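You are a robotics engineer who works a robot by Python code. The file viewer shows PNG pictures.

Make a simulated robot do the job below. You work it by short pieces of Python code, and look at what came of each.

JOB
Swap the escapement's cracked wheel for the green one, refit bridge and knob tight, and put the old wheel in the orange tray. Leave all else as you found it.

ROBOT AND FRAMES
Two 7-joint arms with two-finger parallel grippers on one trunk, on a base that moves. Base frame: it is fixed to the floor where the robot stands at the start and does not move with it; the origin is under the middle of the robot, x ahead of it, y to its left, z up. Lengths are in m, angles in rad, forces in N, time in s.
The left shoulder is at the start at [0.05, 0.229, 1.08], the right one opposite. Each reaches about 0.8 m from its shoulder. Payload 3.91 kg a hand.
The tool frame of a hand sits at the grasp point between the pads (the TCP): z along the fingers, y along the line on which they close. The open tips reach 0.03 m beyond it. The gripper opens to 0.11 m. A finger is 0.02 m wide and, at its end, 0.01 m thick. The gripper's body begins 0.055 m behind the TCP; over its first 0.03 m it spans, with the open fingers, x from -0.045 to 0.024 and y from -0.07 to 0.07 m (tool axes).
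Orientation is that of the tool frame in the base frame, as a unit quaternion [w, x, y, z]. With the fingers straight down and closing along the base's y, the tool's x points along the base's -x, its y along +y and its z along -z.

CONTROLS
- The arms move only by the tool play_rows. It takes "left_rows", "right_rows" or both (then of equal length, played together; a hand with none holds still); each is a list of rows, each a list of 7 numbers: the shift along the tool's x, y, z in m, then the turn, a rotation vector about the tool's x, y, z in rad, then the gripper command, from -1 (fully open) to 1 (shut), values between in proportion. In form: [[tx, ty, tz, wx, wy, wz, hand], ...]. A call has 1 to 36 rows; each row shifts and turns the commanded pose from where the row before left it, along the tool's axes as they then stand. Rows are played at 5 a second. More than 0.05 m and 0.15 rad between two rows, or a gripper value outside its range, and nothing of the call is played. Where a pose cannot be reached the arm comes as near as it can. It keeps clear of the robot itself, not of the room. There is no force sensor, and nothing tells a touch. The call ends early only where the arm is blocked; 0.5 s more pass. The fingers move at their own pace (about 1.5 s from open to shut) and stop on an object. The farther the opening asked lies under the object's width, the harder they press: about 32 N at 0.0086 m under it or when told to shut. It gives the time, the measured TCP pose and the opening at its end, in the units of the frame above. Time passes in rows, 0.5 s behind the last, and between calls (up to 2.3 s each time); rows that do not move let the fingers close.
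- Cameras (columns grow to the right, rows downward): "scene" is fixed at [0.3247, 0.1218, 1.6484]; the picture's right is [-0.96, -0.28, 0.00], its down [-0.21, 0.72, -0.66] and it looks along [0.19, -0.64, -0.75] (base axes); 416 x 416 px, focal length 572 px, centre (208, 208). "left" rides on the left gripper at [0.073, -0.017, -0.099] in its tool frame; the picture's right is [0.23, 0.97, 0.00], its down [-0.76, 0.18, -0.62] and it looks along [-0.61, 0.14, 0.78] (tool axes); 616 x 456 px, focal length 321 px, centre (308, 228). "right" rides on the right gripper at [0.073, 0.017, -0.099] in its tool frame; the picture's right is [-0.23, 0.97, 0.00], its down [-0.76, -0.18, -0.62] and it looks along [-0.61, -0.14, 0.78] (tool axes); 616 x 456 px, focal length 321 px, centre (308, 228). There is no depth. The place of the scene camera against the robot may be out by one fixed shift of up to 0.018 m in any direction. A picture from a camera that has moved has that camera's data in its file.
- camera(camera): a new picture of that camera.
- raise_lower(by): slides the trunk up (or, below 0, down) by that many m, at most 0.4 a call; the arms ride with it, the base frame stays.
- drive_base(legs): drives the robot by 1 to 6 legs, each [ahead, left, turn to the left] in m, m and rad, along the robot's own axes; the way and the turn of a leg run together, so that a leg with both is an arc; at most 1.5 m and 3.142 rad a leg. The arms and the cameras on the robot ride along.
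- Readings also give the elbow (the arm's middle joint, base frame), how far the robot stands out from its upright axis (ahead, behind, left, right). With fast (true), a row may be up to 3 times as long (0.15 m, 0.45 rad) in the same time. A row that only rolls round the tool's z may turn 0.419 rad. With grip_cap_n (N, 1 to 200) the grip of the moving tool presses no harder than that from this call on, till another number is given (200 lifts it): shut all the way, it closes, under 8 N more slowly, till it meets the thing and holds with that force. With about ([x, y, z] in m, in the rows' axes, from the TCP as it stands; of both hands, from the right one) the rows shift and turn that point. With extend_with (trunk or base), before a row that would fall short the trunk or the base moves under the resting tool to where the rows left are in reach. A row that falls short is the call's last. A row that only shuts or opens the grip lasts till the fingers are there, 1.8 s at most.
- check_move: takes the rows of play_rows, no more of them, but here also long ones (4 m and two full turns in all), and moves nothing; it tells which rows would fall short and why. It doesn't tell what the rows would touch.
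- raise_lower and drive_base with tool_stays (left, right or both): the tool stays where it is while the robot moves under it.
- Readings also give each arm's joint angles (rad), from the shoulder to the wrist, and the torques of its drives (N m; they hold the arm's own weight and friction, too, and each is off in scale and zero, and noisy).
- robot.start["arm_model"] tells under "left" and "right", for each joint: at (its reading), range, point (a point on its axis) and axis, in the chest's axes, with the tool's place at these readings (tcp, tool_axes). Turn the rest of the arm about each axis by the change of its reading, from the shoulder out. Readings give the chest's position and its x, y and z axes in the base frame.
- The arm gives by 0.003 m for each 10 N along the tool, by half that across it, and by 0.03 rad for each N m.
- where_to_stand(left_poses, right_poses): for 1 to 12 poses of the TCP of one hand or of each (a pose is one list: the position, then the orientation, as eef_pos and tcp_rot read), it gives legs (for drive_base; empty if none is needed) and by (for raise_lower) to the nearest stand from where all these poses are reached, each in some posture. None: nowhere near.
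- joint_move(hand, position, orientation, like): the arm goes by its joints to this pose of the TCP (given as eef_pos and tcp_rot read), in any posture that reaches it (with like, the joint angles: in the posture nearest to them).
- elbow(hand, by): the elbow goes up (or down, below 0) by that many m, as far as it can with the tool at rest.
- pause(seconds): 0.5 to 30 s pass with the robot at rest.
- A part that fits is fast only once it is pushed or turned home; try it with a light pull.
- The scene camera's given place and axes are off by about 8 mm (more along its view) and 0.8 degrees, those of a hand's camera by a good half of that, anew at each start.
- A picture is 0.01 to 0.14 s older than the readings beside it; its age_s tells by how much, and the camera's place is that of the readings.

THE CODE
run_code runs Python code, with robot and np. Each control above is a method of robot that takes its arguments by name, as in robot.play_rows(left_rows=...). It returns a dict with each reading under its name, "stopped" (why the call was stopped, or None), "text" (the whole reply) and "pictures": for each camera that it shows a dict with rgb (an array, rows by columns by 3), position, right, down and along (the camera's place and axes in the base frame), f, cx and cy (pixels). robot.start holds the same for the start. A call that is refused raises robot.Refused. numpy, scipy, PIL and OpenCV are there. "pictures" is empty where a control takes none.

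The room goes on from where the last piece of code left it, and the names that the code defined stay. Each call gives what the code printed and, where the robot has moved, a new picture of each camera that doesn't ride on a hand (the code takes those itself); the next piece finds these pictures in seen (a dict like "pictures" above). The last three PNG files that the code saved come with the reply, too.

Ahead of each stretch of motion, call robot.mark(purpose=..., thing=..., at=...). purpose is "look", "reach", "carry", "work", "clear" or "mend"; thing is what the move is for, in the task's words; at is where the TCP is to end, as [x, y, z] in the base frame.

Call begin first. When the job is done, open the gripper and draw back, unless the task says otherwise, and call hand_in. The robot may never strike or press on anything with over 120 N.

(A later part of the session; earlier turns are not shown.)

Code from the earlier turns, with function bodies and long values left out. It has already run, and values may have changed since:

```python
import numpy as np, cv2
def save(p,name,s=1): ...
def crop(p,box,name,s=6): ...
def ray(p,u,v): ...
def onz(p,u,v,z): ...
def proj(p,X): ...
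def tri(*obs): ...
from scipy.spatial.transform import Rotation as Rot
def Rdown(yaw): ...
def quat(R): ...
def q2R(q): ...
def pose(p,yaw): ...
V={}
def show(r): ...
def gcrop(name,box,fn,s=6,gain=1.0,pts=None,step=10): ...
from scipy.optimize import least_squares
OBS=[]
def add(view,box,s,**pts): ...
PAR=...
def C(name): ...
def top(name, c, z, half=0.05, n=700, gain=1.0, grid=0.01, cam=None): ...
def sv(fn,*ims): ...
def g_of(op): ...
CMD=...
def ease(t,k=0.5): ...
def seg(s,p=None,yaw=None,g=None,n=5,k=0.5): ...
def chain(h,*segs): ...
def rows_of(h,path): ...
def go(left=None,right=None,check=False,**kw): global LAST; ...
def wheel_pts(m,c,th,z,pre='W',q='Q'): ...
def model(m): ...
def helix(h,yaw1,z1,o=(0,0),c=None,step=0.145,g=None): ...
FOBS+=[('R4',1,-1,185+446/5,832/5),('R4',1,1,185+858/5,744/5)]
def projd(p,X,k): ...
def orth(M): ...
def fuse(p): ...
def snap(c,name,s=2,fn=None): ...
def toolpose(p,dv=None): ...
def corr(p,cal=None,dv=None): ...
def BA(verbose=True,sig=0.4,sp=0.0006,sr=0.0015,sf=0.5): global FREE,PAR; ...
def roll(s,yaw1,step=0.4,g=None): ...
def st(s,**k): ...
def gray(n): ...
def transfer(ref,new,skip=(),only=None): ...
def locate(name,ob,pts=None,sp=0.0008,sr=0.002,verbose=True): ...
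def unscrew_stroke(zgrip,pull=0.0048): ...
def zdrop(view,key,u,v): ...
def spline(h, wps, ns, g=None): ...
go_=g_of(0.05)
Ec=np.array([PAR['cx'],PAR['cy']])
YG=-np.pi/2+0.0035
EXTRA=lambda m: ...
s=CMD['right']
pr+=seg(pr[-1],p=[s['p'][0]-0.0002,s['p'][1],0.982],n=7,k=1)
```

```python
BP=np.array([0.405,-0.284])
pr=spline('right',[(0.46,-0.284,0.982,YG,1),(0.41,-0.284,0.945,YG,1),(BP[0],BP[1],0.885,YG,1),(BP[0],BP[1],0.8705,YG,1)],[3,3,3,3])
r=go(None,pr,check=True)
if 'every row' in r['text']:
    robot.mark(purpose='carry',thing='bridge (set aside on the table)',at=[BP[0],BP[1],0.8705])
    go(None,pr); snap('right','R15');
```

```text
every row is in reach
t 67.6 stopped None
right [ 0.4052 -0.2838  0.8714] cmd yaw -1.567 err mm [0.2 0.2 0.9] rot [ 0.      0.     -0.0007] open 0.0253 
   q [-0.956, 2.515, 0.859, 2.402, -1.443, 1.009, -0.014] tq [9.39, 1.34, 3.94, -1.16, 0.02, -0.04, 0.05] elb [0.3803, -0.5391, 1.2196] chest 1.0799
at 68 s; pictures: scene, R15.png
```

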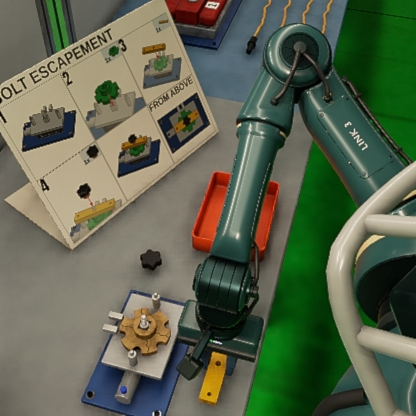

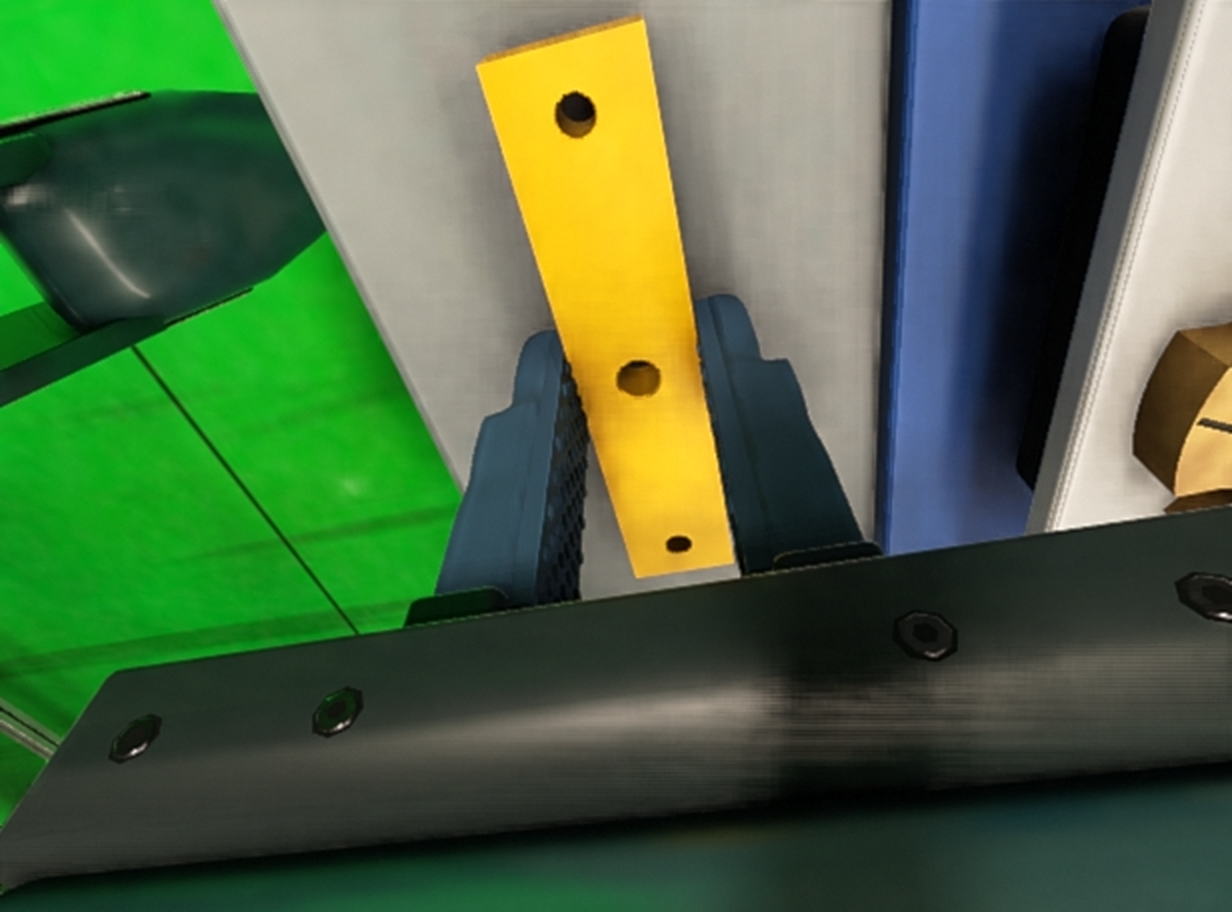

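```python
BGRIP=dict(CMD['right'])
s=CMD['right']; gb=g_of(0.042); gw=g_of(0.052)
robot.mark(purpose='reach',thing='cracked wheel (right hand), green wheel (left hand)',at=[Ec[0],Ec[1],0.9262])
pr=[st(s,g=gb)]
CM=dict(CMD['right']); CMD['right']=pr[0]
pr+=spline('right',[(BP[0],BP[1],0.905,YG,gb),(0.42,BP[1],0.965,YG,gw),(0.48,-0.284,0.985,YG,gw),(Ec[0],Ec[1],0.968,YG,gw),(Ec[0],Ec[1],0.9262,YG,gw)],[3,3,3,3,5]); CMD['right']=CM
G=np.array([PAR['gx'],PAR['gy']]); YL=1.507
pl=[dict(CMD['left'])]*7+spline('left',[(G[0],G[1],0.915,YL,gw),(G[0],G[1],0.8802,YL,gw)],[6,5])
go(pl,pr)
snap('right','R16',0);snap('left','L3',0)
gcrop('R16',(170,0,470,300),'a.png',4); gcrop('L3',(150,20,450,320),'b.png',4)
```

```text
t 71.9 stopped None
left [0.6824 0.1077 0.8801] cmd yaw 1.507 err mm [ 1.8 -2.2 -0.1] rot [0.0001 0.0028 0.0001] open 0.0525 
   q [1.707, 0.63, -1.841, 1.237, -1.401, 1.429, -1.054] tq [20.41, -1.18, 7.62, 0.22, 0.15, 0.14, 0.0] elb [0.423, 0.2567, 1.1108] chest 1.0797
right [ 0.5193 -0.2834  0.9265] cmd yaw -1.567 err mm [-0.1  0.3  0.3] rot [ 0.0014  0.0042 -0.0021] open 0.052 
   q [-0.967, 2.536, 0.969, 1.974, -1.18, 1.196, -0.431] tq [11.28, 0.39, 4.79, -2.62, 0.09, 0.06, -0.01] elb [0.3864, -0.5345, 1.2224] chest 1.0797
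at 72 s; pictures: scene, a.png, b.png
```

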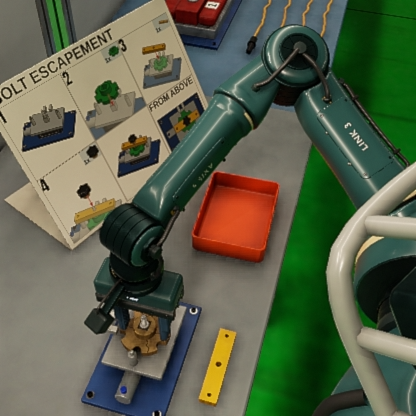

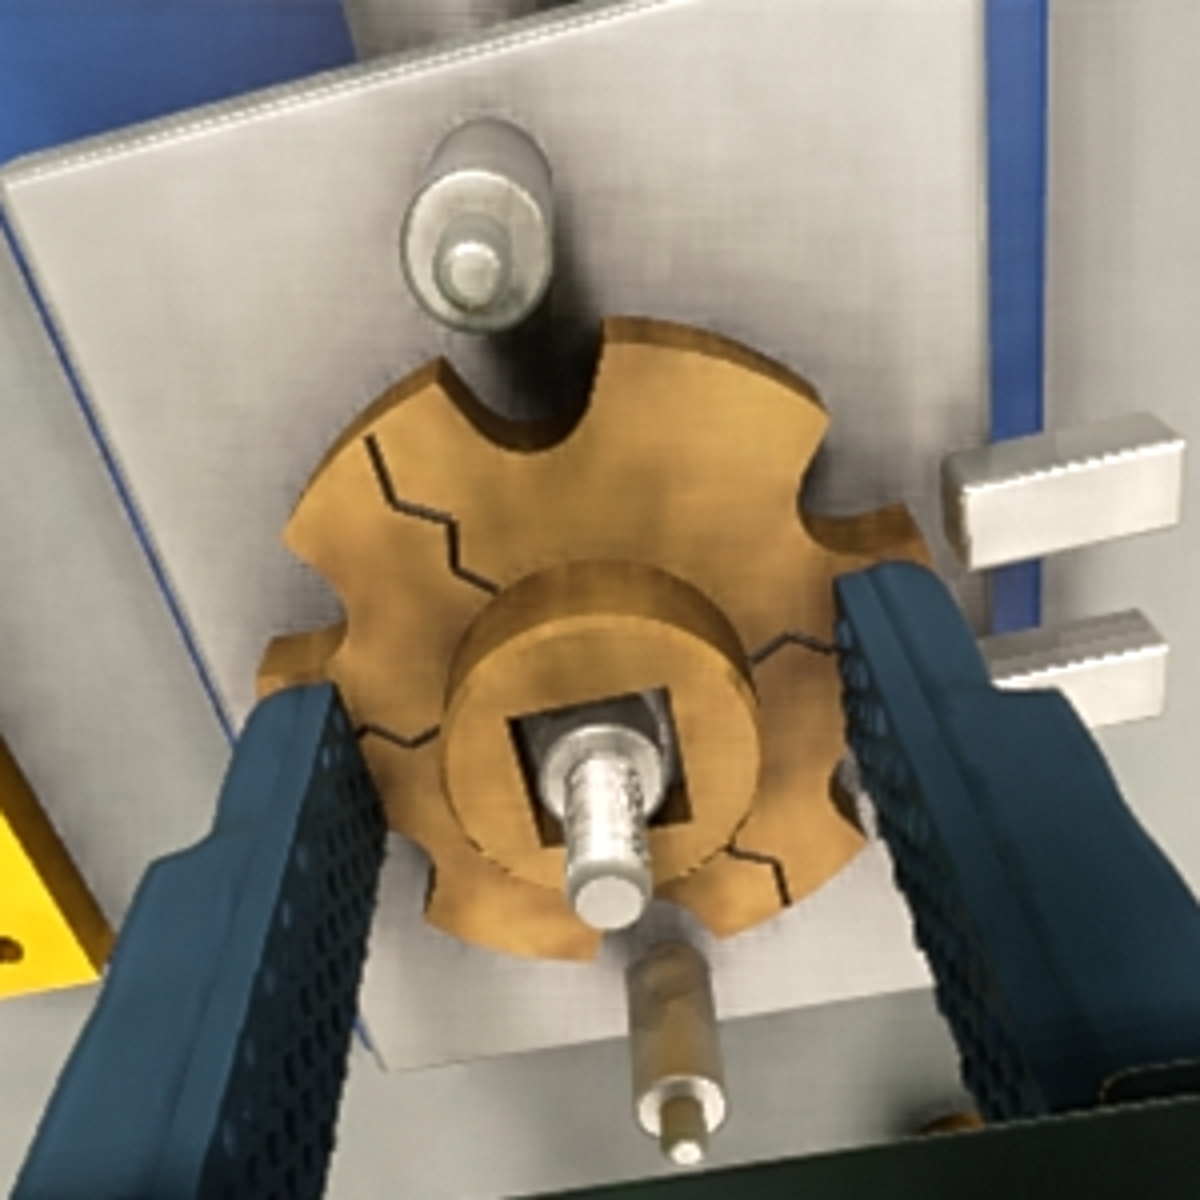

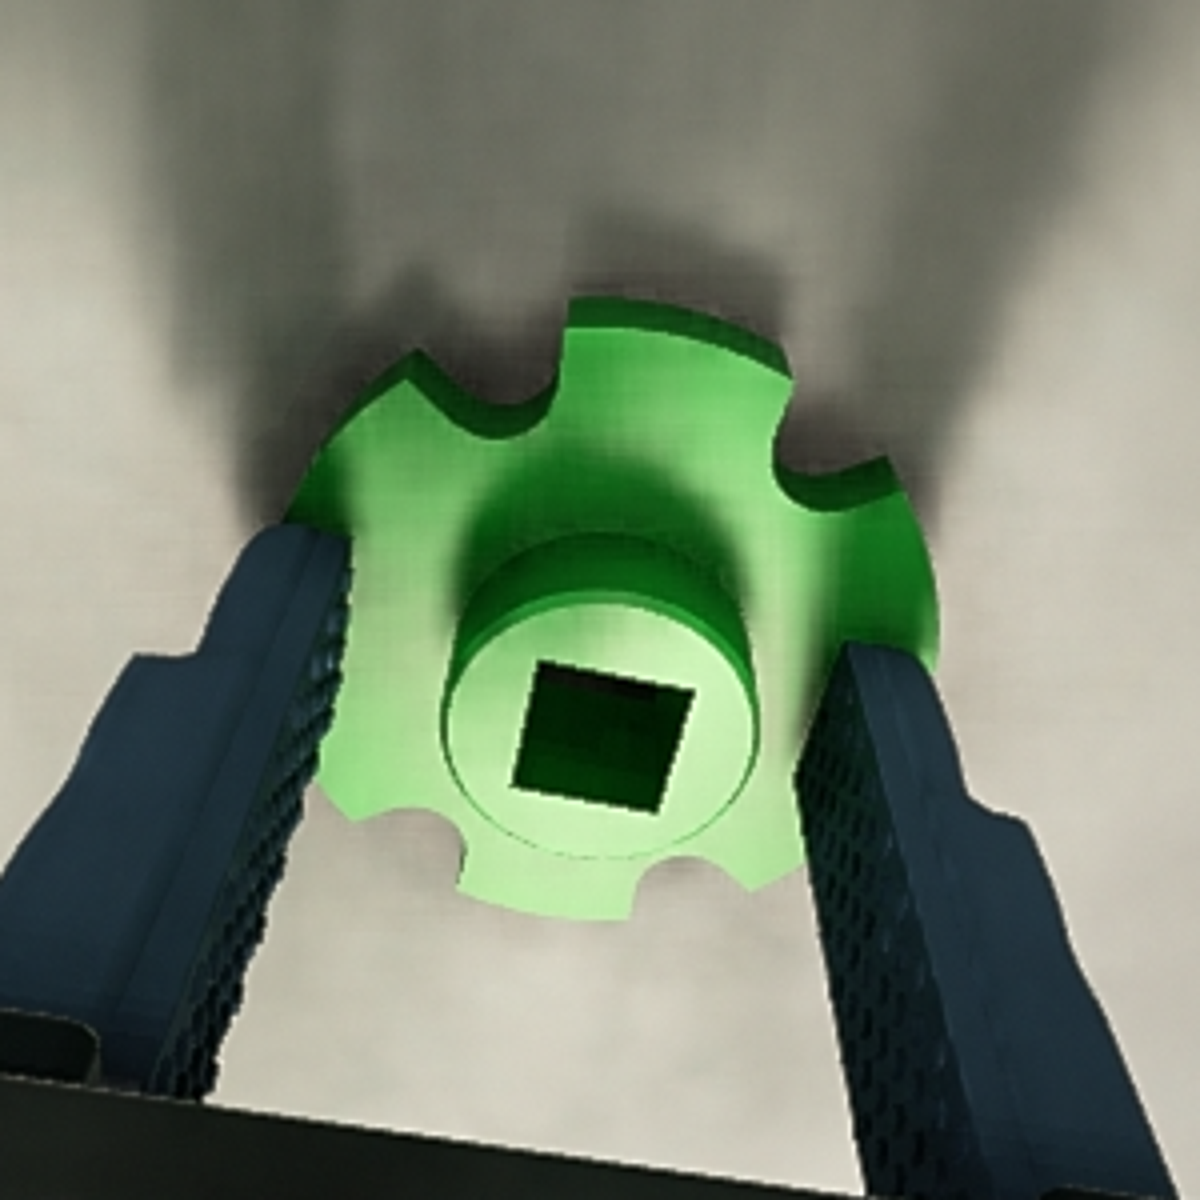

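```python
add('R16',(170,0),4,Pnp=(3,187),G4=(1186,442),G3=(1180,521),G2=(1168,648),G1=(1163,714),O2a=(283,540),O1b=(436,379),O1a=(604,342),O0b=(832,415),O4a=(598,961),O4b=(720,939),O3b=(424,913),O5a=(869,838),
   OQ0=(667,686),OQ1=(506,719),OQ2=(541,846),OQ3=(693,821),stud=(607,901),pinm=(686,1152),postm=(681,1107),postp=(476,250))
add('L3',(150,20),4,W5b=(408,379),W5a=(566,328),W4b=(795,381),W4a=(897,491),W1a=(354,822),W1b=(456,890),W2a=(630,920),W2b=(752,892),Q0=(511,786),Q1=(659,815),Q2=(696,690),Q3=(537,659))
FOBS+=[('L3',1,-1,150+352/4,20+538/4),('L3',1,1,150+847/4,20+642/4),('L3',-1,1,150+793/4,20+773/4),('R16',1,-1,170+333/4,683/4),('R16',1,1,170+835/4,575/4)]
PAR.update(zPin=0.922,zPost=0.9117)
EXTRA=lambda m:dict(wheel_pts(m,(0,0),m['oth'],m['zO'],'O','OQ'),stud=(0,0,m['zS']),pinm=(0,-m['hd'],m['zPin']),pinp=(0,m['hd'],m['zPin']),postm=(0,-m['hd'],m['zPost']),postp=(0,m['hd'],m['zPost']))
# the old wheel's square lies 30 degrees from notch 0
def EXTRA(m):
    d=wheel_pts(m,(0,0),m['oth'],m['zO'],'O','X'); d.update({k:v for k,v in wheel_pts(m,(0,0),m['oth']-np.pi/6,m['zO'],'X','OQ').items() if k[0]=='O'})
    d.update(stud=(0,0,m['zS']),pinm=(0,-m['hd'],m['zPin']),pinp=(0,m['hd'],m['zPin']),postm=(0,-m['hd'],m['zPost']),postp=(0,m['hd'],m['zPost'])); return d
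BA()
locate('R16',[o for o in OBS if o[0]=='R16']);locate('L3',[o for o in OBS if o[0]=='L3']);
```

```text
cost 213.83111718557302 rms 0.36787405411133584 [(('R1', 'Hm'), array([-1.5,  0.6])), (('R16', 'O3b'), array([-0.2,  1.4])), (('L0', 'G1'), array([-1.3, -0.4])), (('R5', 'Pnm'), array([ 1.1, -0.8])), (('R1', 'Anm'), array([1.3, 0. ])), (('L3', 'W4a'), array([ 1.1, -0.2]))]
fingers [ 0.5 -0.2 -0.3 -1.1 -0.1  0.4 -0.4 -0.4 -0.   0.   0.3  0.3 -0.2 -0.4
 -0.1  0.8  0.1 -0.6  0.4 -0.1  0.3 -0.2 -0.5  0.5  0.3 -0.5  0.1 -0.7
 -0.1 -0.1 -0.3  0.5 -0.1 -0.1 -0.3  0.5  0.1  0.2 -0.4 -0.4  0.3  0.5
  0.4 -0.2 -0.1  0.9]
{'cx': '0.5194±0.2', 'cy': '-0.2837±0.2', 'yaw': '0.0035±1.2', 'zA': '0.8491±1.8', 'zP': '0.8852±1.8', 'zB': '0.9237±1.8', 'zK': '0.9480±1.8', 'aP': '0.0452±0.1', 'bP': '0.0610±0.1', 'aB': '0.0130±0.0', 'bB': '0.0603±0.1', 'hd': '0.0503±0.1', 'aS': '0.0511±0.1', 'ySm': '-0.0787±0.2', 'ySp': '0.0992±0.2', 'aA': '0.0610±0.2', 'yAm': '-0.0890±0.2', 'yAp': '0.1096±0.4', 'rK': '0.0181±0.2', 'thK': '0.5271±9.2', 'blue_y': '0.0903±0.2', 'blue_z': '0.8823±1.8', 'xG': '0.0620±0.1', 'zG': '0.8952±1.8', 'yG1': '0.0154±0.1', 'yG2': '0.0072±0.1', 'gx': '0.6804±0.4', 'gy': '0.1095±0.4', 'gth': '-0.0644±2.1', 'zD': '0.8493±1.8', 'hH': '0.0144±0.1', 'rW': '0.0381±0.1', 'al': '0.2175±0.8', 'sq': '0.0082±0.0', 'oth': '0.5234±1.2', 'zO': '0.8955±1.8', 'fw': '0.0094±0.1', 'fz': '0.0288±1.7', 'fy': '0.0010±0.1', 'zS': '0.9319±1.8', 'zPin': '0.9187±1.8', 'zPost': '0.9112±1.8'}
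{'T1': array([ 0.39  , -0.6535,  0.8837]), 'card2': array([ 0.5478, -0.8095,  0.8457])}
{'left': array([ 0.0048, -0.0011,  0.0021,  0.0084,  0.0008,  0.0038]), 'right': array([-0.0052,  0.0018,  0.0052,  0.0038,  0.0041, -0.0057]), 'scene': array([ 0.006 , -0.0052,  0.0047,  0.0095,  0.0161, -0.0065])}
L0 [ 0.4162 -0.0046  1.1163] true-read [ 0.3  0.4 -0.1] true-cam [ 0.7 -0.4 -0.4] rot [ 0.  -0.5 -0.8]
L1 [ 0.5289 -0.1449  1.1165] true-read [ 0.2 -0.  -0.3] true-cam [ 0.9  0.2 -0.3] rot [ 0.8  0.  -0.2]
L2 [0.6749 0.104  0.9696] true-read [-0.9  0.2 -0.4] true-cam [0.1 0.3 0.3] rot [ 0.  -0.1  0.2]
L3 [0.6824 0.1082 0.8797] true-read [-0.   0.5 -0.4] true-cam [ 0.1  0.7 -0. ] rot [-1.  -0.2 -0.5]
R0 [ 0.32   -0.3583  1.0395] true-read [ 0.4  0.4 -0.1] true-cam [ 0.6 -0.9  0.4] rot [-1.5 -0.4  0.8]
R1 [ 0.432  -0.4989  1.0387] true-read [ 0.   0.9 -0.1] true-cam [ 0.3 -0.3 -0.1] rot [ 0.2 -0.3  0.5]
R11 [ 0.5672 -0.4345  0.88  ] true-read [-0.1 -0.4  1.3] true-cam [-0.  -0.4  0.1] rot [-0.3 -0.6  0.1]
R12 [ 0.568  -0.4352  0.9194] true-read [ 0.  -0.7 -0.5] true-cam [-0.3 -1.  -1.5] rot [-0.3  0.3 -0.1]
R13 [ 0.5198 -0.2839  0.9418] true-read [ 0.6  0.  -0.6] true-cam [-0.9 -1.  -0.7] rot [0.9 0.4 0.9]
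R16 [ 0.5193 -0.2829  0.9272] true-read [0.  0.5 0.7] true-cam [ 0.6 -0.7  0.3] rot [ 0.1  1.4 -0.4]
R2 [ 0.5183 -0.283   1.015 ] true-read [-0.6 -0.6  1.2] true-cam [ 0.7  0.9 -0.1] rot [0.  1.5 0.3]
R3 [ 0.5194 -0.2853  0.9619] true-read [ 0.3 -0.3 -0.6] true-cam [-0.4  0.1  0.7] rot [ 0.1  1.4 -0.6]
R4 [ 0.5193 -0.282   0.9626] true-read [ 0.   0.4 -0.5] true-cam [-0.8  0.1  1.5] rot [ 1.  -0.7  2.2]
R5 [ 0.518  -0.2843  0.9628] true-read [-0.9  1.2 -0.3] true-cam [-0.8 -0.3  0.1] rot [ 0.2 -0.6 -4.1]
R16 true [ 0.5193 -0.2829  0.9272] minus cmd mm [-0.1   0.82  1.02] rot [ 0.0018  0.0062 -0.0023] rms 0.38258892337395134 21
L3 true [0.6823 0.1082 0.8797] minus cmd mm [ 1.76 -1.71 -0.53] rot [-0.0036  0.0013 -0.0004] rms 0.3272125493389965 12
at 72 s; pictures: none, as the robot has not moved
```

```python
Ec=np.array([PAR['cx'],PAR['cy']]); G=np.array([PAR['gx'],PAR['gy']])
CMD['left']['p']=CMD['left']['p']+np.array([0.0017,-0.0016,-0.0004])
sl,sr=CMD['left'],CMD['right']
pl=[st(sl,p=[G[0],G[1],0.880],g=g_of(0.046))]; pl+=[st(pl[-1],g=1.0)]; pl+=seg(pl[-1],p=[G[0],G[1],0.935],n=8,k=1)
pr=[st(sr,p=[Ec[0],Ec[1]-0.0003,0.926],g=g_of(0.046))]; pr+=[st(pr[-1],g=1.0)]; pr+=seg(pr[-1],p=[Ec[0],Ec[1]-0.0003,0.988],n=8,k=1)
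robot.mark(purpose='work',thing='cracked wheel (lift off the shaft), green wheel (pick up)',at=[Ec[0],Ec[1],0.988])
go(pl,pr)
snap('right','R17',0);snap('left','L4',0)
gcrop('R17',(170,0,470,300),'a.png',3); gcrop('L4',(150,20,450,320),'b.png',4)
```

```text
t 74.4 stopped None
left [0.6793 0.1105 0.9345] cmd yaw 1.507 err mm [-1.1  1.  -0.5] rot [ 0.0001  0.0028 -0.0012] open 0.0326 
   q [1.81, 0.637, -1.834, 1.241, -1.349, 1.524, -1.061] tq [21.23, -0.81, 7.83, -0.16, 0.08, 0.15, 0.0] elb [0.4171, 0.2592, 1.1361] chest 1.0796
right [ 0.5205 -0.284   0.9905] cmd yaw -1.567 err mm [1.1 0.  2.5] rot [ 0.0014  0.0042 -0.0035] open 0.0325 
   q [-0.853, 2.524, 1.028, 1.923, -1.047, 1.323, -0.494] tq [11.13, 1.56, 4.99, -3.51, 0.08, 0.06, 0.02] elb [0.3676, -0.5327, 1.2444] chest 1.0796
at 74 s; pictures: scene, a.png, b.png
```

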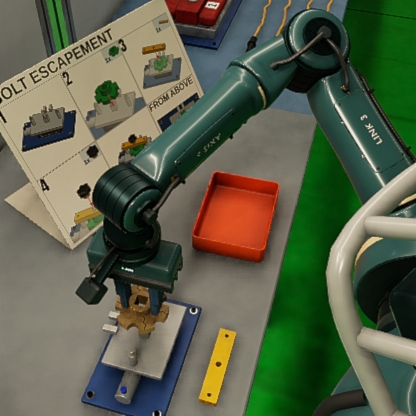

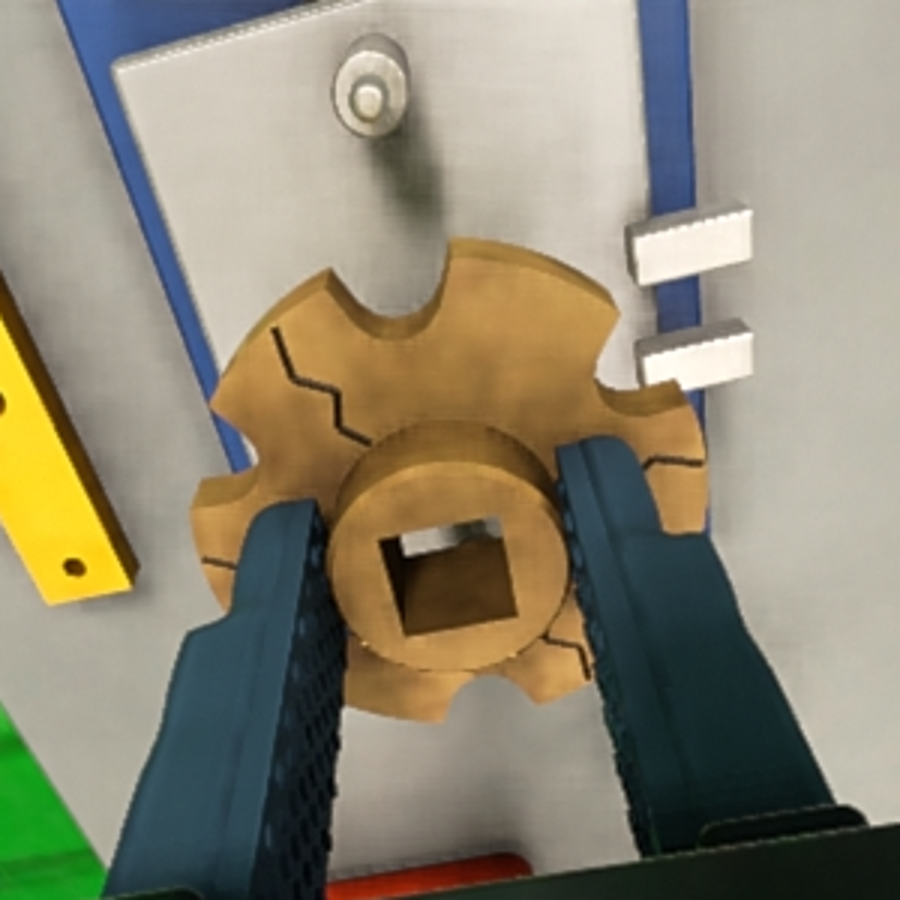

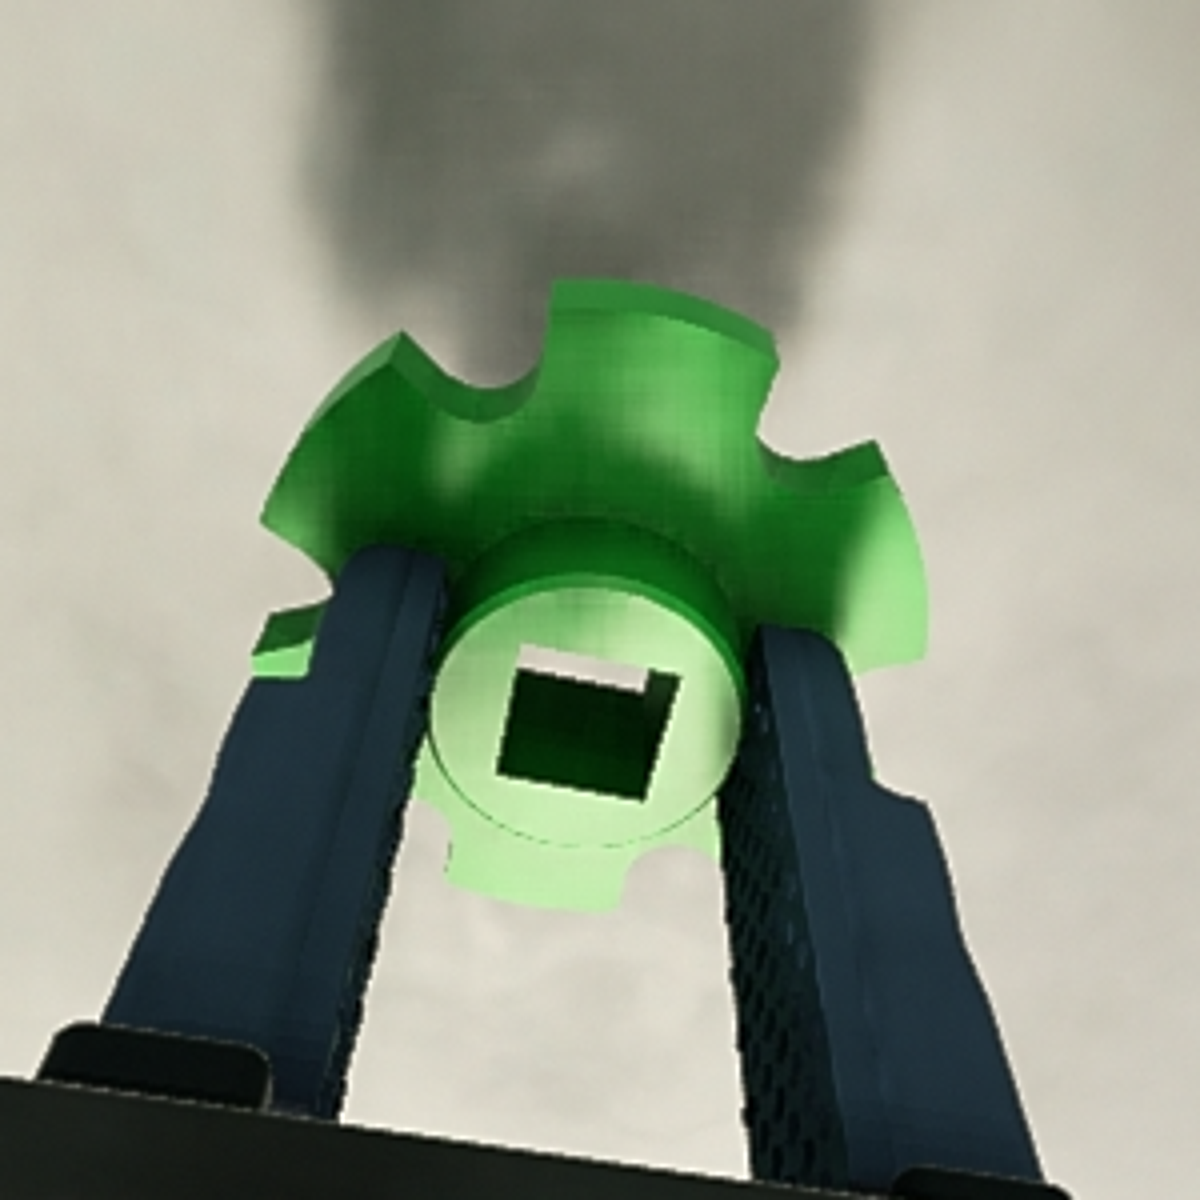

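```python
TP=np.array([0.449,-0.571])
pr=spline('right',[(0.495,-0.385,0.995,YG,1),(0.458,-0.535,0.975,YG,1),(TP[0],TP[1],0.935,YG,1),(TP[0],TP[1],0.893,YG,1),(TP[0],TP[1],0.8828,YG,1)],[4,5,3,3,2])
pl=spline('left',[(0.665,0.08,0.965,1.25,1),(0.59,-0.06,0.995,0.58,1),(0.525,-0.195,0.99,0.0,1)],[4,6,7])
print(np.abs(np.array(rows_of('right',pr))).max(0),np.abs(np.array(rows_of('left',pl))).max(0))
r=go(pl,pr,check=True)
if 'every row' in r['text']:
    robot.mark(purpose='carry',thing='cracked wheel to the orange tray (right hand), green wheel to the shaft (left hand)',at=[TP[0],TP[1],0.8828])
    go(pl,pr); snap('right','R18',1.5); snap('left','L5',2);
```

```text
[0.0341 0.0085 0.0156 0.     0.     0.     1.    ] [0.0309 0.0199 0.0099 0.     0.     0.1236 1.    ]
every row is in reach
t 78.3 stopped None
left [ 0.5239 -0.1932  0.9902] cmd yaw 0.000 err mm [-1.1  1.8  0.2] rot [ 0.     0.002 -0.006] open 0.0326 
   q [1.874, 0.105, -1.611, 1.529, -1.267, 1.576, -1.726] tq [17.65, 0.86, 8.29, -0.57, 0.05, 0.06, 0.02] elb [0.458, 0.1034, 1.171] chest 1.0807
right [ 0.4514 -0.5713  0.885 ] cmd yaw -1.567 err mm [ 2.4 -0.3  2.2] rot [ 0.0014  0.0014 -0.0021] open 0.0325 
   q [-0.7, 1.515, 0.709, 2.042, -1.602, 1.599, -1.14] tq [4.9, 8.5, 4.74, -0.25, 0.19, 0.1, 0.1] elb [0.1698, -0.6808, 1.0682] chest 1.0807
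at 78 s; pictures: scene, R18.png, L5.png
```

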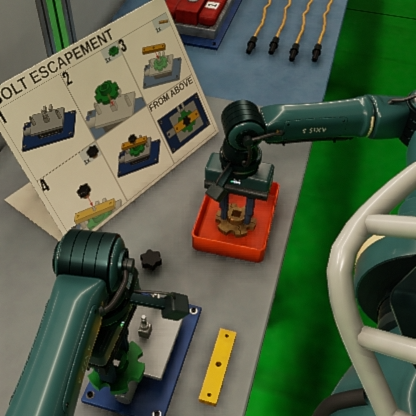

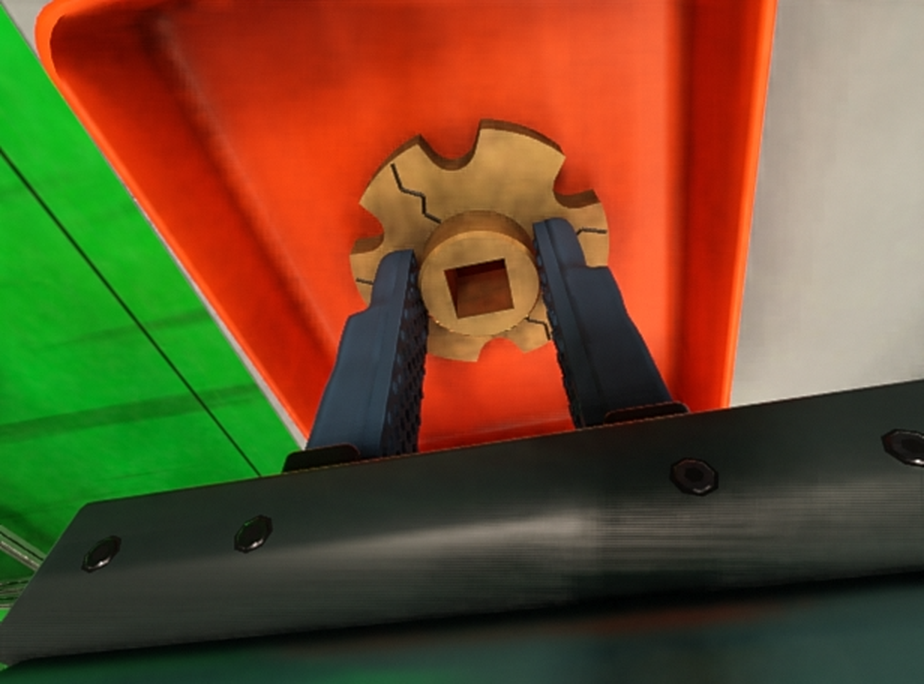

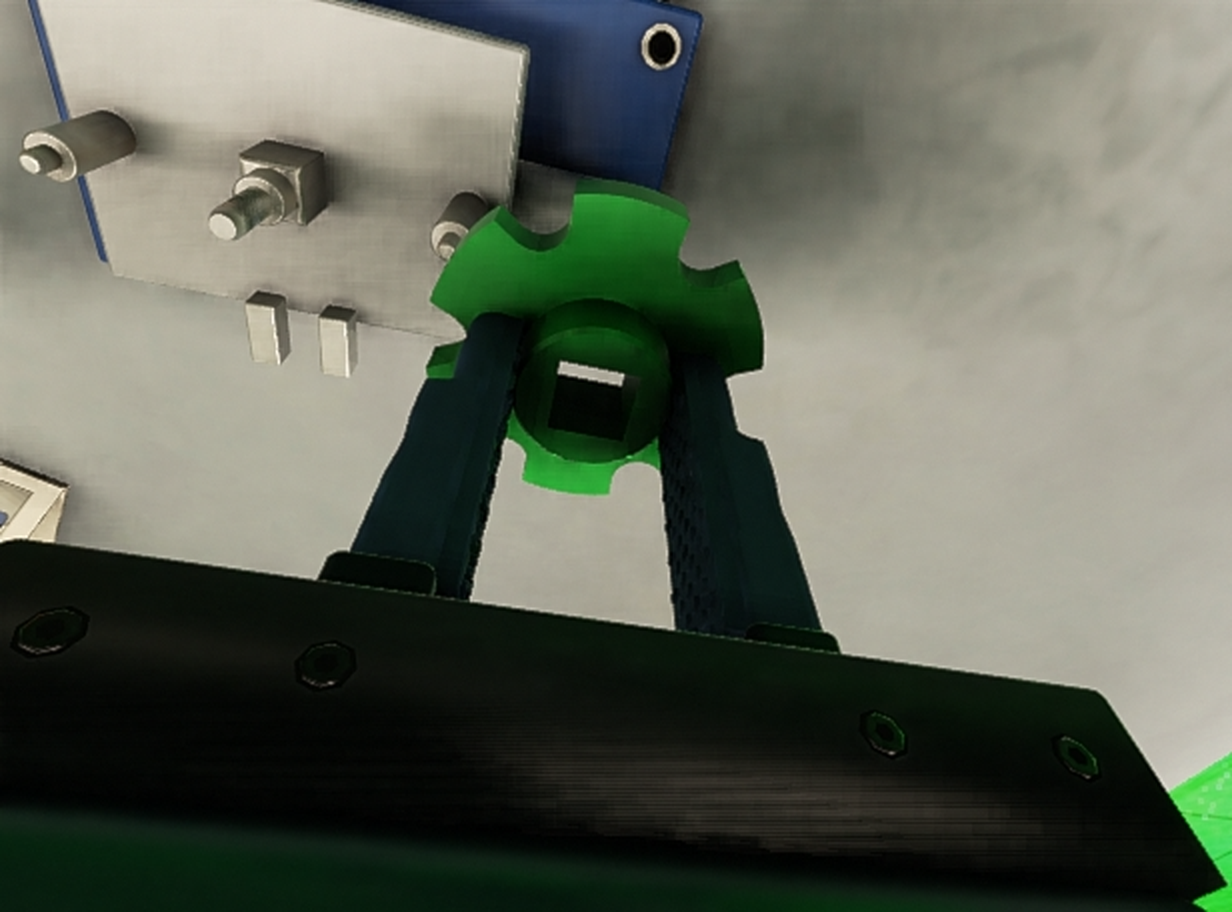

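```python
gcrop('L5',(0,0,360,200),'a.png',4)
gcrop('L5',(95,60,175,130),'b.png',14)
print(V['R18']['pc'],V['R18']['tcp'])
```

```text
[ 0.4514 -0.5696  0.8848] [ 0.4514 -0.5713  0.885 ]
at 78 s; pictures: a.png, b.png
```

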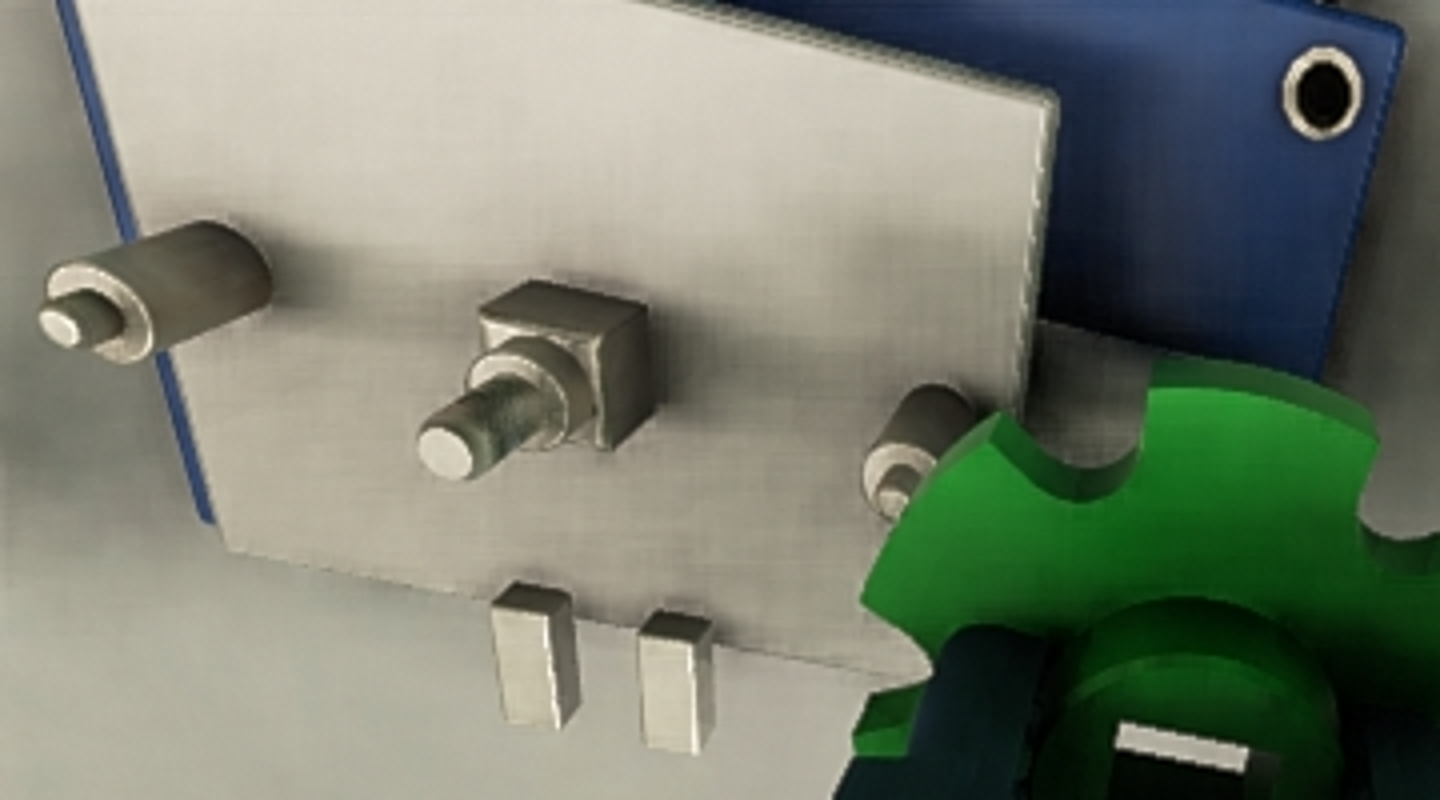

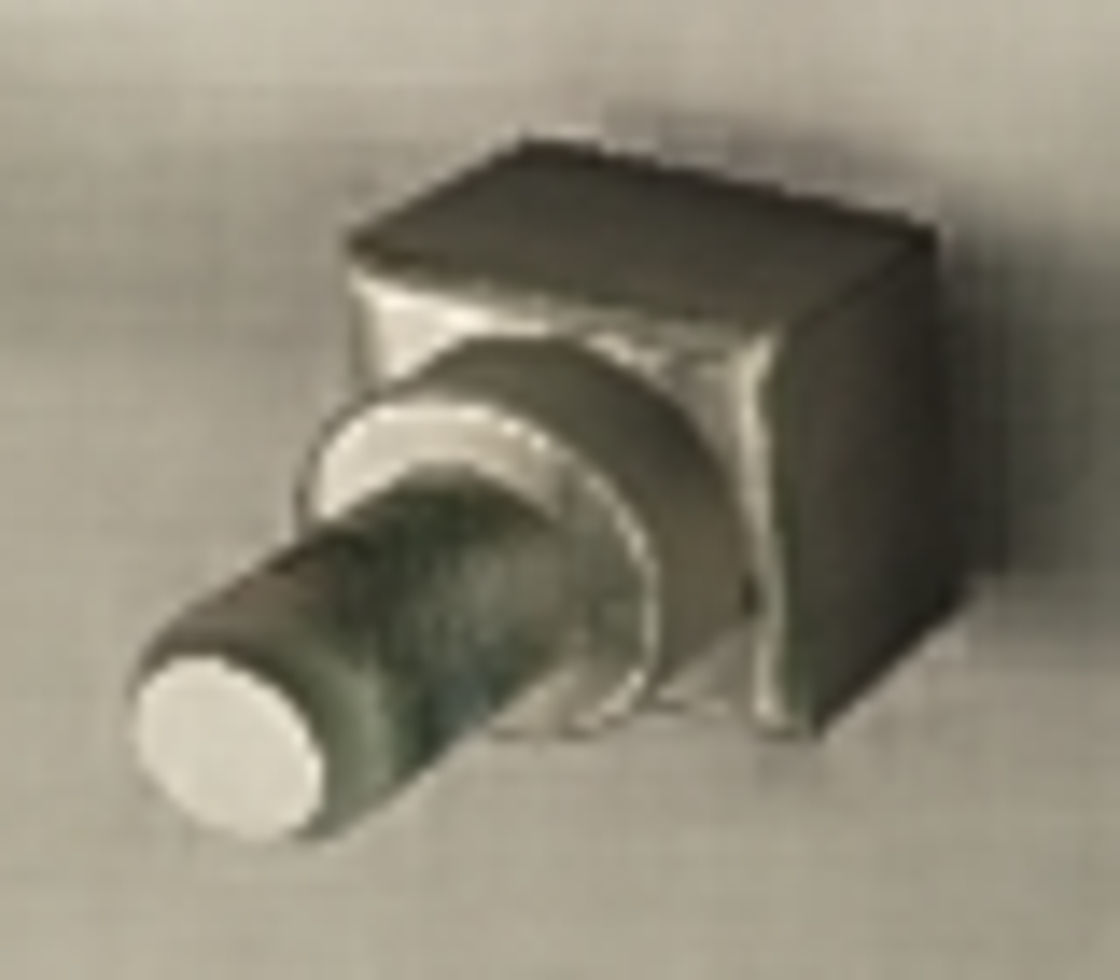

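```python
add('L5',(95,60),14,Cnm=(522,138),Cnp=(938,230),Dnm=(342,243),Dnp=(785,328),Dfp=(820,738),stud=(227,746))
add('L5',(0,0),4,pinm=(59,326),postm=(99,311),pinp=(891,502),Pnp=(1050,102),Snp=(1322,93),Anp=(1398,35),Pfm=(227,550),Afm=(202,521),G1=(506,724),G2=(560,729),G3=(646,747),G4=(698,753))
PAR.update(sh=0.0078,zC=0.887,zSq=0.903,sth=0.0)
_E0=EXTRA
def EXTRA(m):
    d=_E0(m); c,s=np.cos(m['sth']),np.sin(m['sth'])
    for a,sx in(('n',-1),('f',1)):
        for b,sy in(('m',-1),('p',1)):
            x,y=m['sh']*(c*sx-s*sy),m['sh']*(s*sx+c*sy); d['C'+a+b]=(x,y,m['zC']); d['D'+a+b]=(x,y,m['zSq'])
    return d
BA()
HW=[('W5b',(392,362)),('W5a',(550,311)),('W4b',(780,365)),('W4a',(888,475)),('W0a',(259,520)),('W0b',(252,657)),('W3b',(926,657)),('W1b',(446,880)),('W2a',(618,911)),('Q0',(496,774)),('Q1',(646,802)),('Q2',(682,675)),('Q3',(521,644))]
HW=[(k,150+x/4,20+y/4) for k,(x,y) in HW]
def inhand(view,HW,local,x0,fixy=False):
    # pose of the held part: offset in a level frame on the tool (x ahead of the camera, y, z up) and rotation vector
    p=V[view]; cam=corr(p); F=p['R0']@np.diag([-1.,1,-1]); X=np.array([local[k] for k,_,_ in HW]); uv=np.array([h[1:] for h in HW])
    def f(x):
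        W=p['p0']+(x[:3]+X@Rot.from_rotvec(x[3:]).as_matrix().T)@F.T
        return np.r_[((proj(cam,W)-uv)/0.35).ravel(),x[3:5]/0.01]
    s=least_squares(f,x0,loss='soft_l1',f_scale=2,x_scale=0.001); print('in hand',s.x,'sd',np.sqrt(np.diag(np.linalg.inv(s.jac.T@s.jac))),'rms',np.sqrt(np.mean(s.fun[:-2]**2))*0.35); return s.x
GW=inhand('L4',HW,wheel_pts(PAR,(0,0),0,0),np.array([0,0,-0.03,0,0,-1.57]))
locate('L5',[o for o in OBS if o[0]=='L5']);
```

```text
cost 230.04923622192723 rms 0.3689483291015588 [(('R1', 'Hm'), array([-1.5,  0.6])), (('L0', 'G1'), array([-1.4, -0.5])), (('R16', 'O3b'), array([-0.2,  1.4])), (('R5', 'Pnm'), array([ 1.1, -0.8])), (('L0', 'Anp'), array([-1.4, -0.1])), (('R1', 'Anm'), array([1.2, 0.1]))]
fingers [ 0.5 -0.2 -0.2 -1.2 -0.1  0.4 -0.4 -0.4 -0.   0.1  0.3  0.3 -0.3 -0.5
 -0.2  0.7  0.1 -0.5  0.4 -0.1  0.4 -0.2 -0.4  0.5  0.3 -0.5  0.1 -0.7
 -0.  -0.1 -0.3  0.5 -0.  -0.1 -0.3  0.5  0.1  0.2 -0.4 -0.4  0.3  0.5
  0.4 -0.2 -0.1  0.9]
{'cx': '0.5194±0.2', 'cy': '-0.2838±0.2', 'yaw': '0.0032±1.1', 'zA': '0.8492±1.8', 'zP': '0.8853±1.8', 'zB': '0.9238±1.8', 'zK': '0.9481±1.8', 'aP': '0.0452±0.1', 'bP': '0.0610±0.1', 'aB': '0.0130±0.0', 'bB': '0.0602±0.1', 'hd': '0.0503±0.1', 'aS': '0.0511±0.1', 'ySm': '-0.0787±0.2', 'ySp': '0.0992±0.2', 'aA': '0.0609±0.1', 'yAm': '-0.0890±0.2', 'yAp': '0.1091±0.3', 'rK': '0.0181±0.2', 'thK': '0.5272±9.2', 'blue_y': '0.0903±0.2', 'blue_z': '0.8824±1.8', 'xG': '0.0620±0.1', 'zG': '0.8953±1.8', 'yG1': '0.0155±0.1', 'yG2': '0.0072±0.1', 'gx': '0.6804±0.4', 'gy': '0.1095±0.4', 'gth': '-0.0639±2.1', 'zD': '0.8493±1.8', 'hH': '0.0144±0.1', 'rW': '0.0381±0.1', 'al': '0.2175±0.8', 'sq': '0.0082±0.0', 'oth': '0.5235±1.2', 'zO': '0.8956±1.8', 'fw': '0.0094±0.1', 'fz': '0.0287±1.8', 'fy': '0.0010±0.1', 'zS': '0.9321±1.8',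 'zPin': '0.9188±1.8', 'zPost': '0.9115±1.8', 'sh': '0.0080±0.1', 'zC': '0.8865±1.8', 'zSq': '0.9026±1.8', 'sth': '0.0069±10.4'}
{'T1': array([ 0.3899, -0.6535,  0.8838]), 'card2': array([ 0.5474, -0.8091,  0.8462])}
{'left': array([ 0.0046, -0.0011,  0.0021,  0.0085,  0.0015,  0.0036]), 'right': array([-0.0052,  0.0018,  0.0051,  0.0039,  0.0038, -0.0055]), 'scene': array([ 0.0054, -0.0044,  0.0053,  0.0104,  0.0168, -0.0062])}
L0 [ 0.4162 -0.0047  1.1164] true-read [0.3 0.3 0. ] true-cam [ 0.7 -0.5 -0.3] rot [-0.3 -0.6 -1.1]
L1 [ 0.5289 -0.145   1.1166] true-read [ 0.2 -0.1 -0.2] true-cam [ 0.9  0.1 -0.3] rot [ 0.4 -0.  -0.8]
L2 [0.6749 0.1039 0.9696] true-read [-0.9  0.1 -0.4] true-cam [0.1 0.2 0.3] rot [ 0.  -0.1  0.2]
L3 [0.6823 0.1082 0.8797] true-read [-0.1  0.5 -0.4] true-cam [ 0.   0.6 -0. ] rot [-1.  -0.3 -0.5]
L5 [ 0.5225 -0.1923  0.9898] true-read [-1.4  0.9 -0.4] true-cam [ 1.5  0.9 -0.5] rot [0.9 0.1 1.2]
R0 [ 0.3199 -0.3583  1.0395] true-read [ 0.3  0.4 -0.1] true-cam [ 0.6 -0.9  0.4] rot [-1.5 -0.5  0.8]
R1 [ 0.432  -0.4988  1.0387] true-read [ 0.   1.  -0.1] true-cam [ 0.3 -0.3 -0.1] rot [ 0.1 -0.3  0.5]
R11 [ 0.5672 -0.4345  0.8801] true-read [-0.1 -0.4  1.4] true-cam [-0.  -0.5  0.1] rot [-0.3 -0.6  0.1]
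R12 [ 0.568  -0.4353  0.9195] true-read [-0.  -0.8 -0.4] true-cam [-0.3 -1.1 -1.5] rot [-0.3  0.3 -0.1]
R13 [ 0.5198 -0.2839  0.9419] true-read [ 0.6 -0.  -0.5] true-cam [-0.9 -1.1 -0.7] rot [1.  0.4 0.8]
R16 [ 0.5193 -0.283   0.9273] true-read [0.  0.4 0.8] true-cam [ 0.6 -0.8  0.3] rot [-0.   1.5 -0.4]
R2 [ 0.5183 -0.283   1.0151] true-read [-0.6 -0.6  1.3] true-cam [ 0.7  0.8 -0.1] rot [-0.1  1.6  0.2]
R3 [ 0.5194 -0.2853  0.9619] true-read [ 0.3 -0.3 -0.6] true-cam [-0.4  0.1  0.7] rot [ 0.1  1.5 -0.7]
R4 [ 0.5193 -0.2821  0.9626] true-read [ 0.   0.3 -0.5] true-cam [-0.8  0.   1.5] rot [ 1.  -0.7  2.1]
R5 [ 0.518  -0.2843  0.9628] true-read [-0.9  1.2 -0.3] true-cam [-0.8 -0.3  0.2] rot [ 0.2 -0.6 -4.2]
in hand [ 0.      0.0002 -0.0305  0.0063 -0.0056 -1.5697] sd [0.0001 0.0001 0.0002 0.0045 0.0042 0.0019] rms 0.3043636058091729
L5 true [ 0.5225 -0.1924  0.9898] minus cmd mm [-2.53  2.64 -0.18] rot [ 0.0009  0.0023 -0.0052] rms 0.35312121073187885 18
at 78 s; pictures: none, as the robot has not moved
```

```python
Ec=np.array([PAR['cx'],PAR['cy']])
CMD['left']['p']=CMD['left']['p']+np.array([-0.0021,0.0022,-0.0002]); CMD['left']['yaw']+=-0.005
WT=Ec-GW[:2]; WY=0.002
pl=spline('left',[(WT[0],-0.265,0.986,WY,1),(WT[0],WT[1],0.981,WY,1),(WT[0],WT[1],0.977,WY,1),(WT[0],WT[1],0.955,WY,1)],[4,3,1,4])
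s=CMD['right']
pr=[st(s,p=s['p']+[0,0,-0.001])]; pr+=[st(pr[-1],g=g_of(0.047))]
pr+=seg(pr[-1],p=[TP[0],TP[1]+0.01,0.95],n=6,k=1)
robot.mark(purpose='carry',thing='green wheel onto the shaft (left hand); the right hand lets the cracked wheel go',at=[WT[0],WT[1],0.955])
go(pl,pr); snap('right','R19',1); snap('left','L6',0)
gcrop('L6',(130,0,470,270),'a.png',4,gain=1.3)
```

```text
t 81.0 stopped None
left [ 0.5205 -0.2851  0.9558] cmd yaw 0.002 err mm [ 1.1 -1.2  0.8] rot [-0.004 -0.     0.004] open 0.0326 
   q [1.806, -0.194, -1.641, 1.234, -1.311, 1.534, -1.721] tq [17.36, 1.25, 7.75, -0.76, 0.04, 0.06, -0.03] elb [0.456, 0.0099, 1.1467] chest 1.0806
right [ 0.4494 -0.5608  0.9515] cmd yaw -1.567 err mm [0.4 0.2 1.5] rot [ 0.0014  0.0014 -0.0021] open 0.047 
   q [-0.581, 1.56, 0.794, 2.051, -1.477, 1.765, -1.091] tq [5.53, 8.57, 5.48, -0.89, 0.1, 0.07, 0.03] elb [0.1772, -0.6802, 1.0804] chest 1.0806
at 81 s; pictures: scene, R19.png, a.png
```

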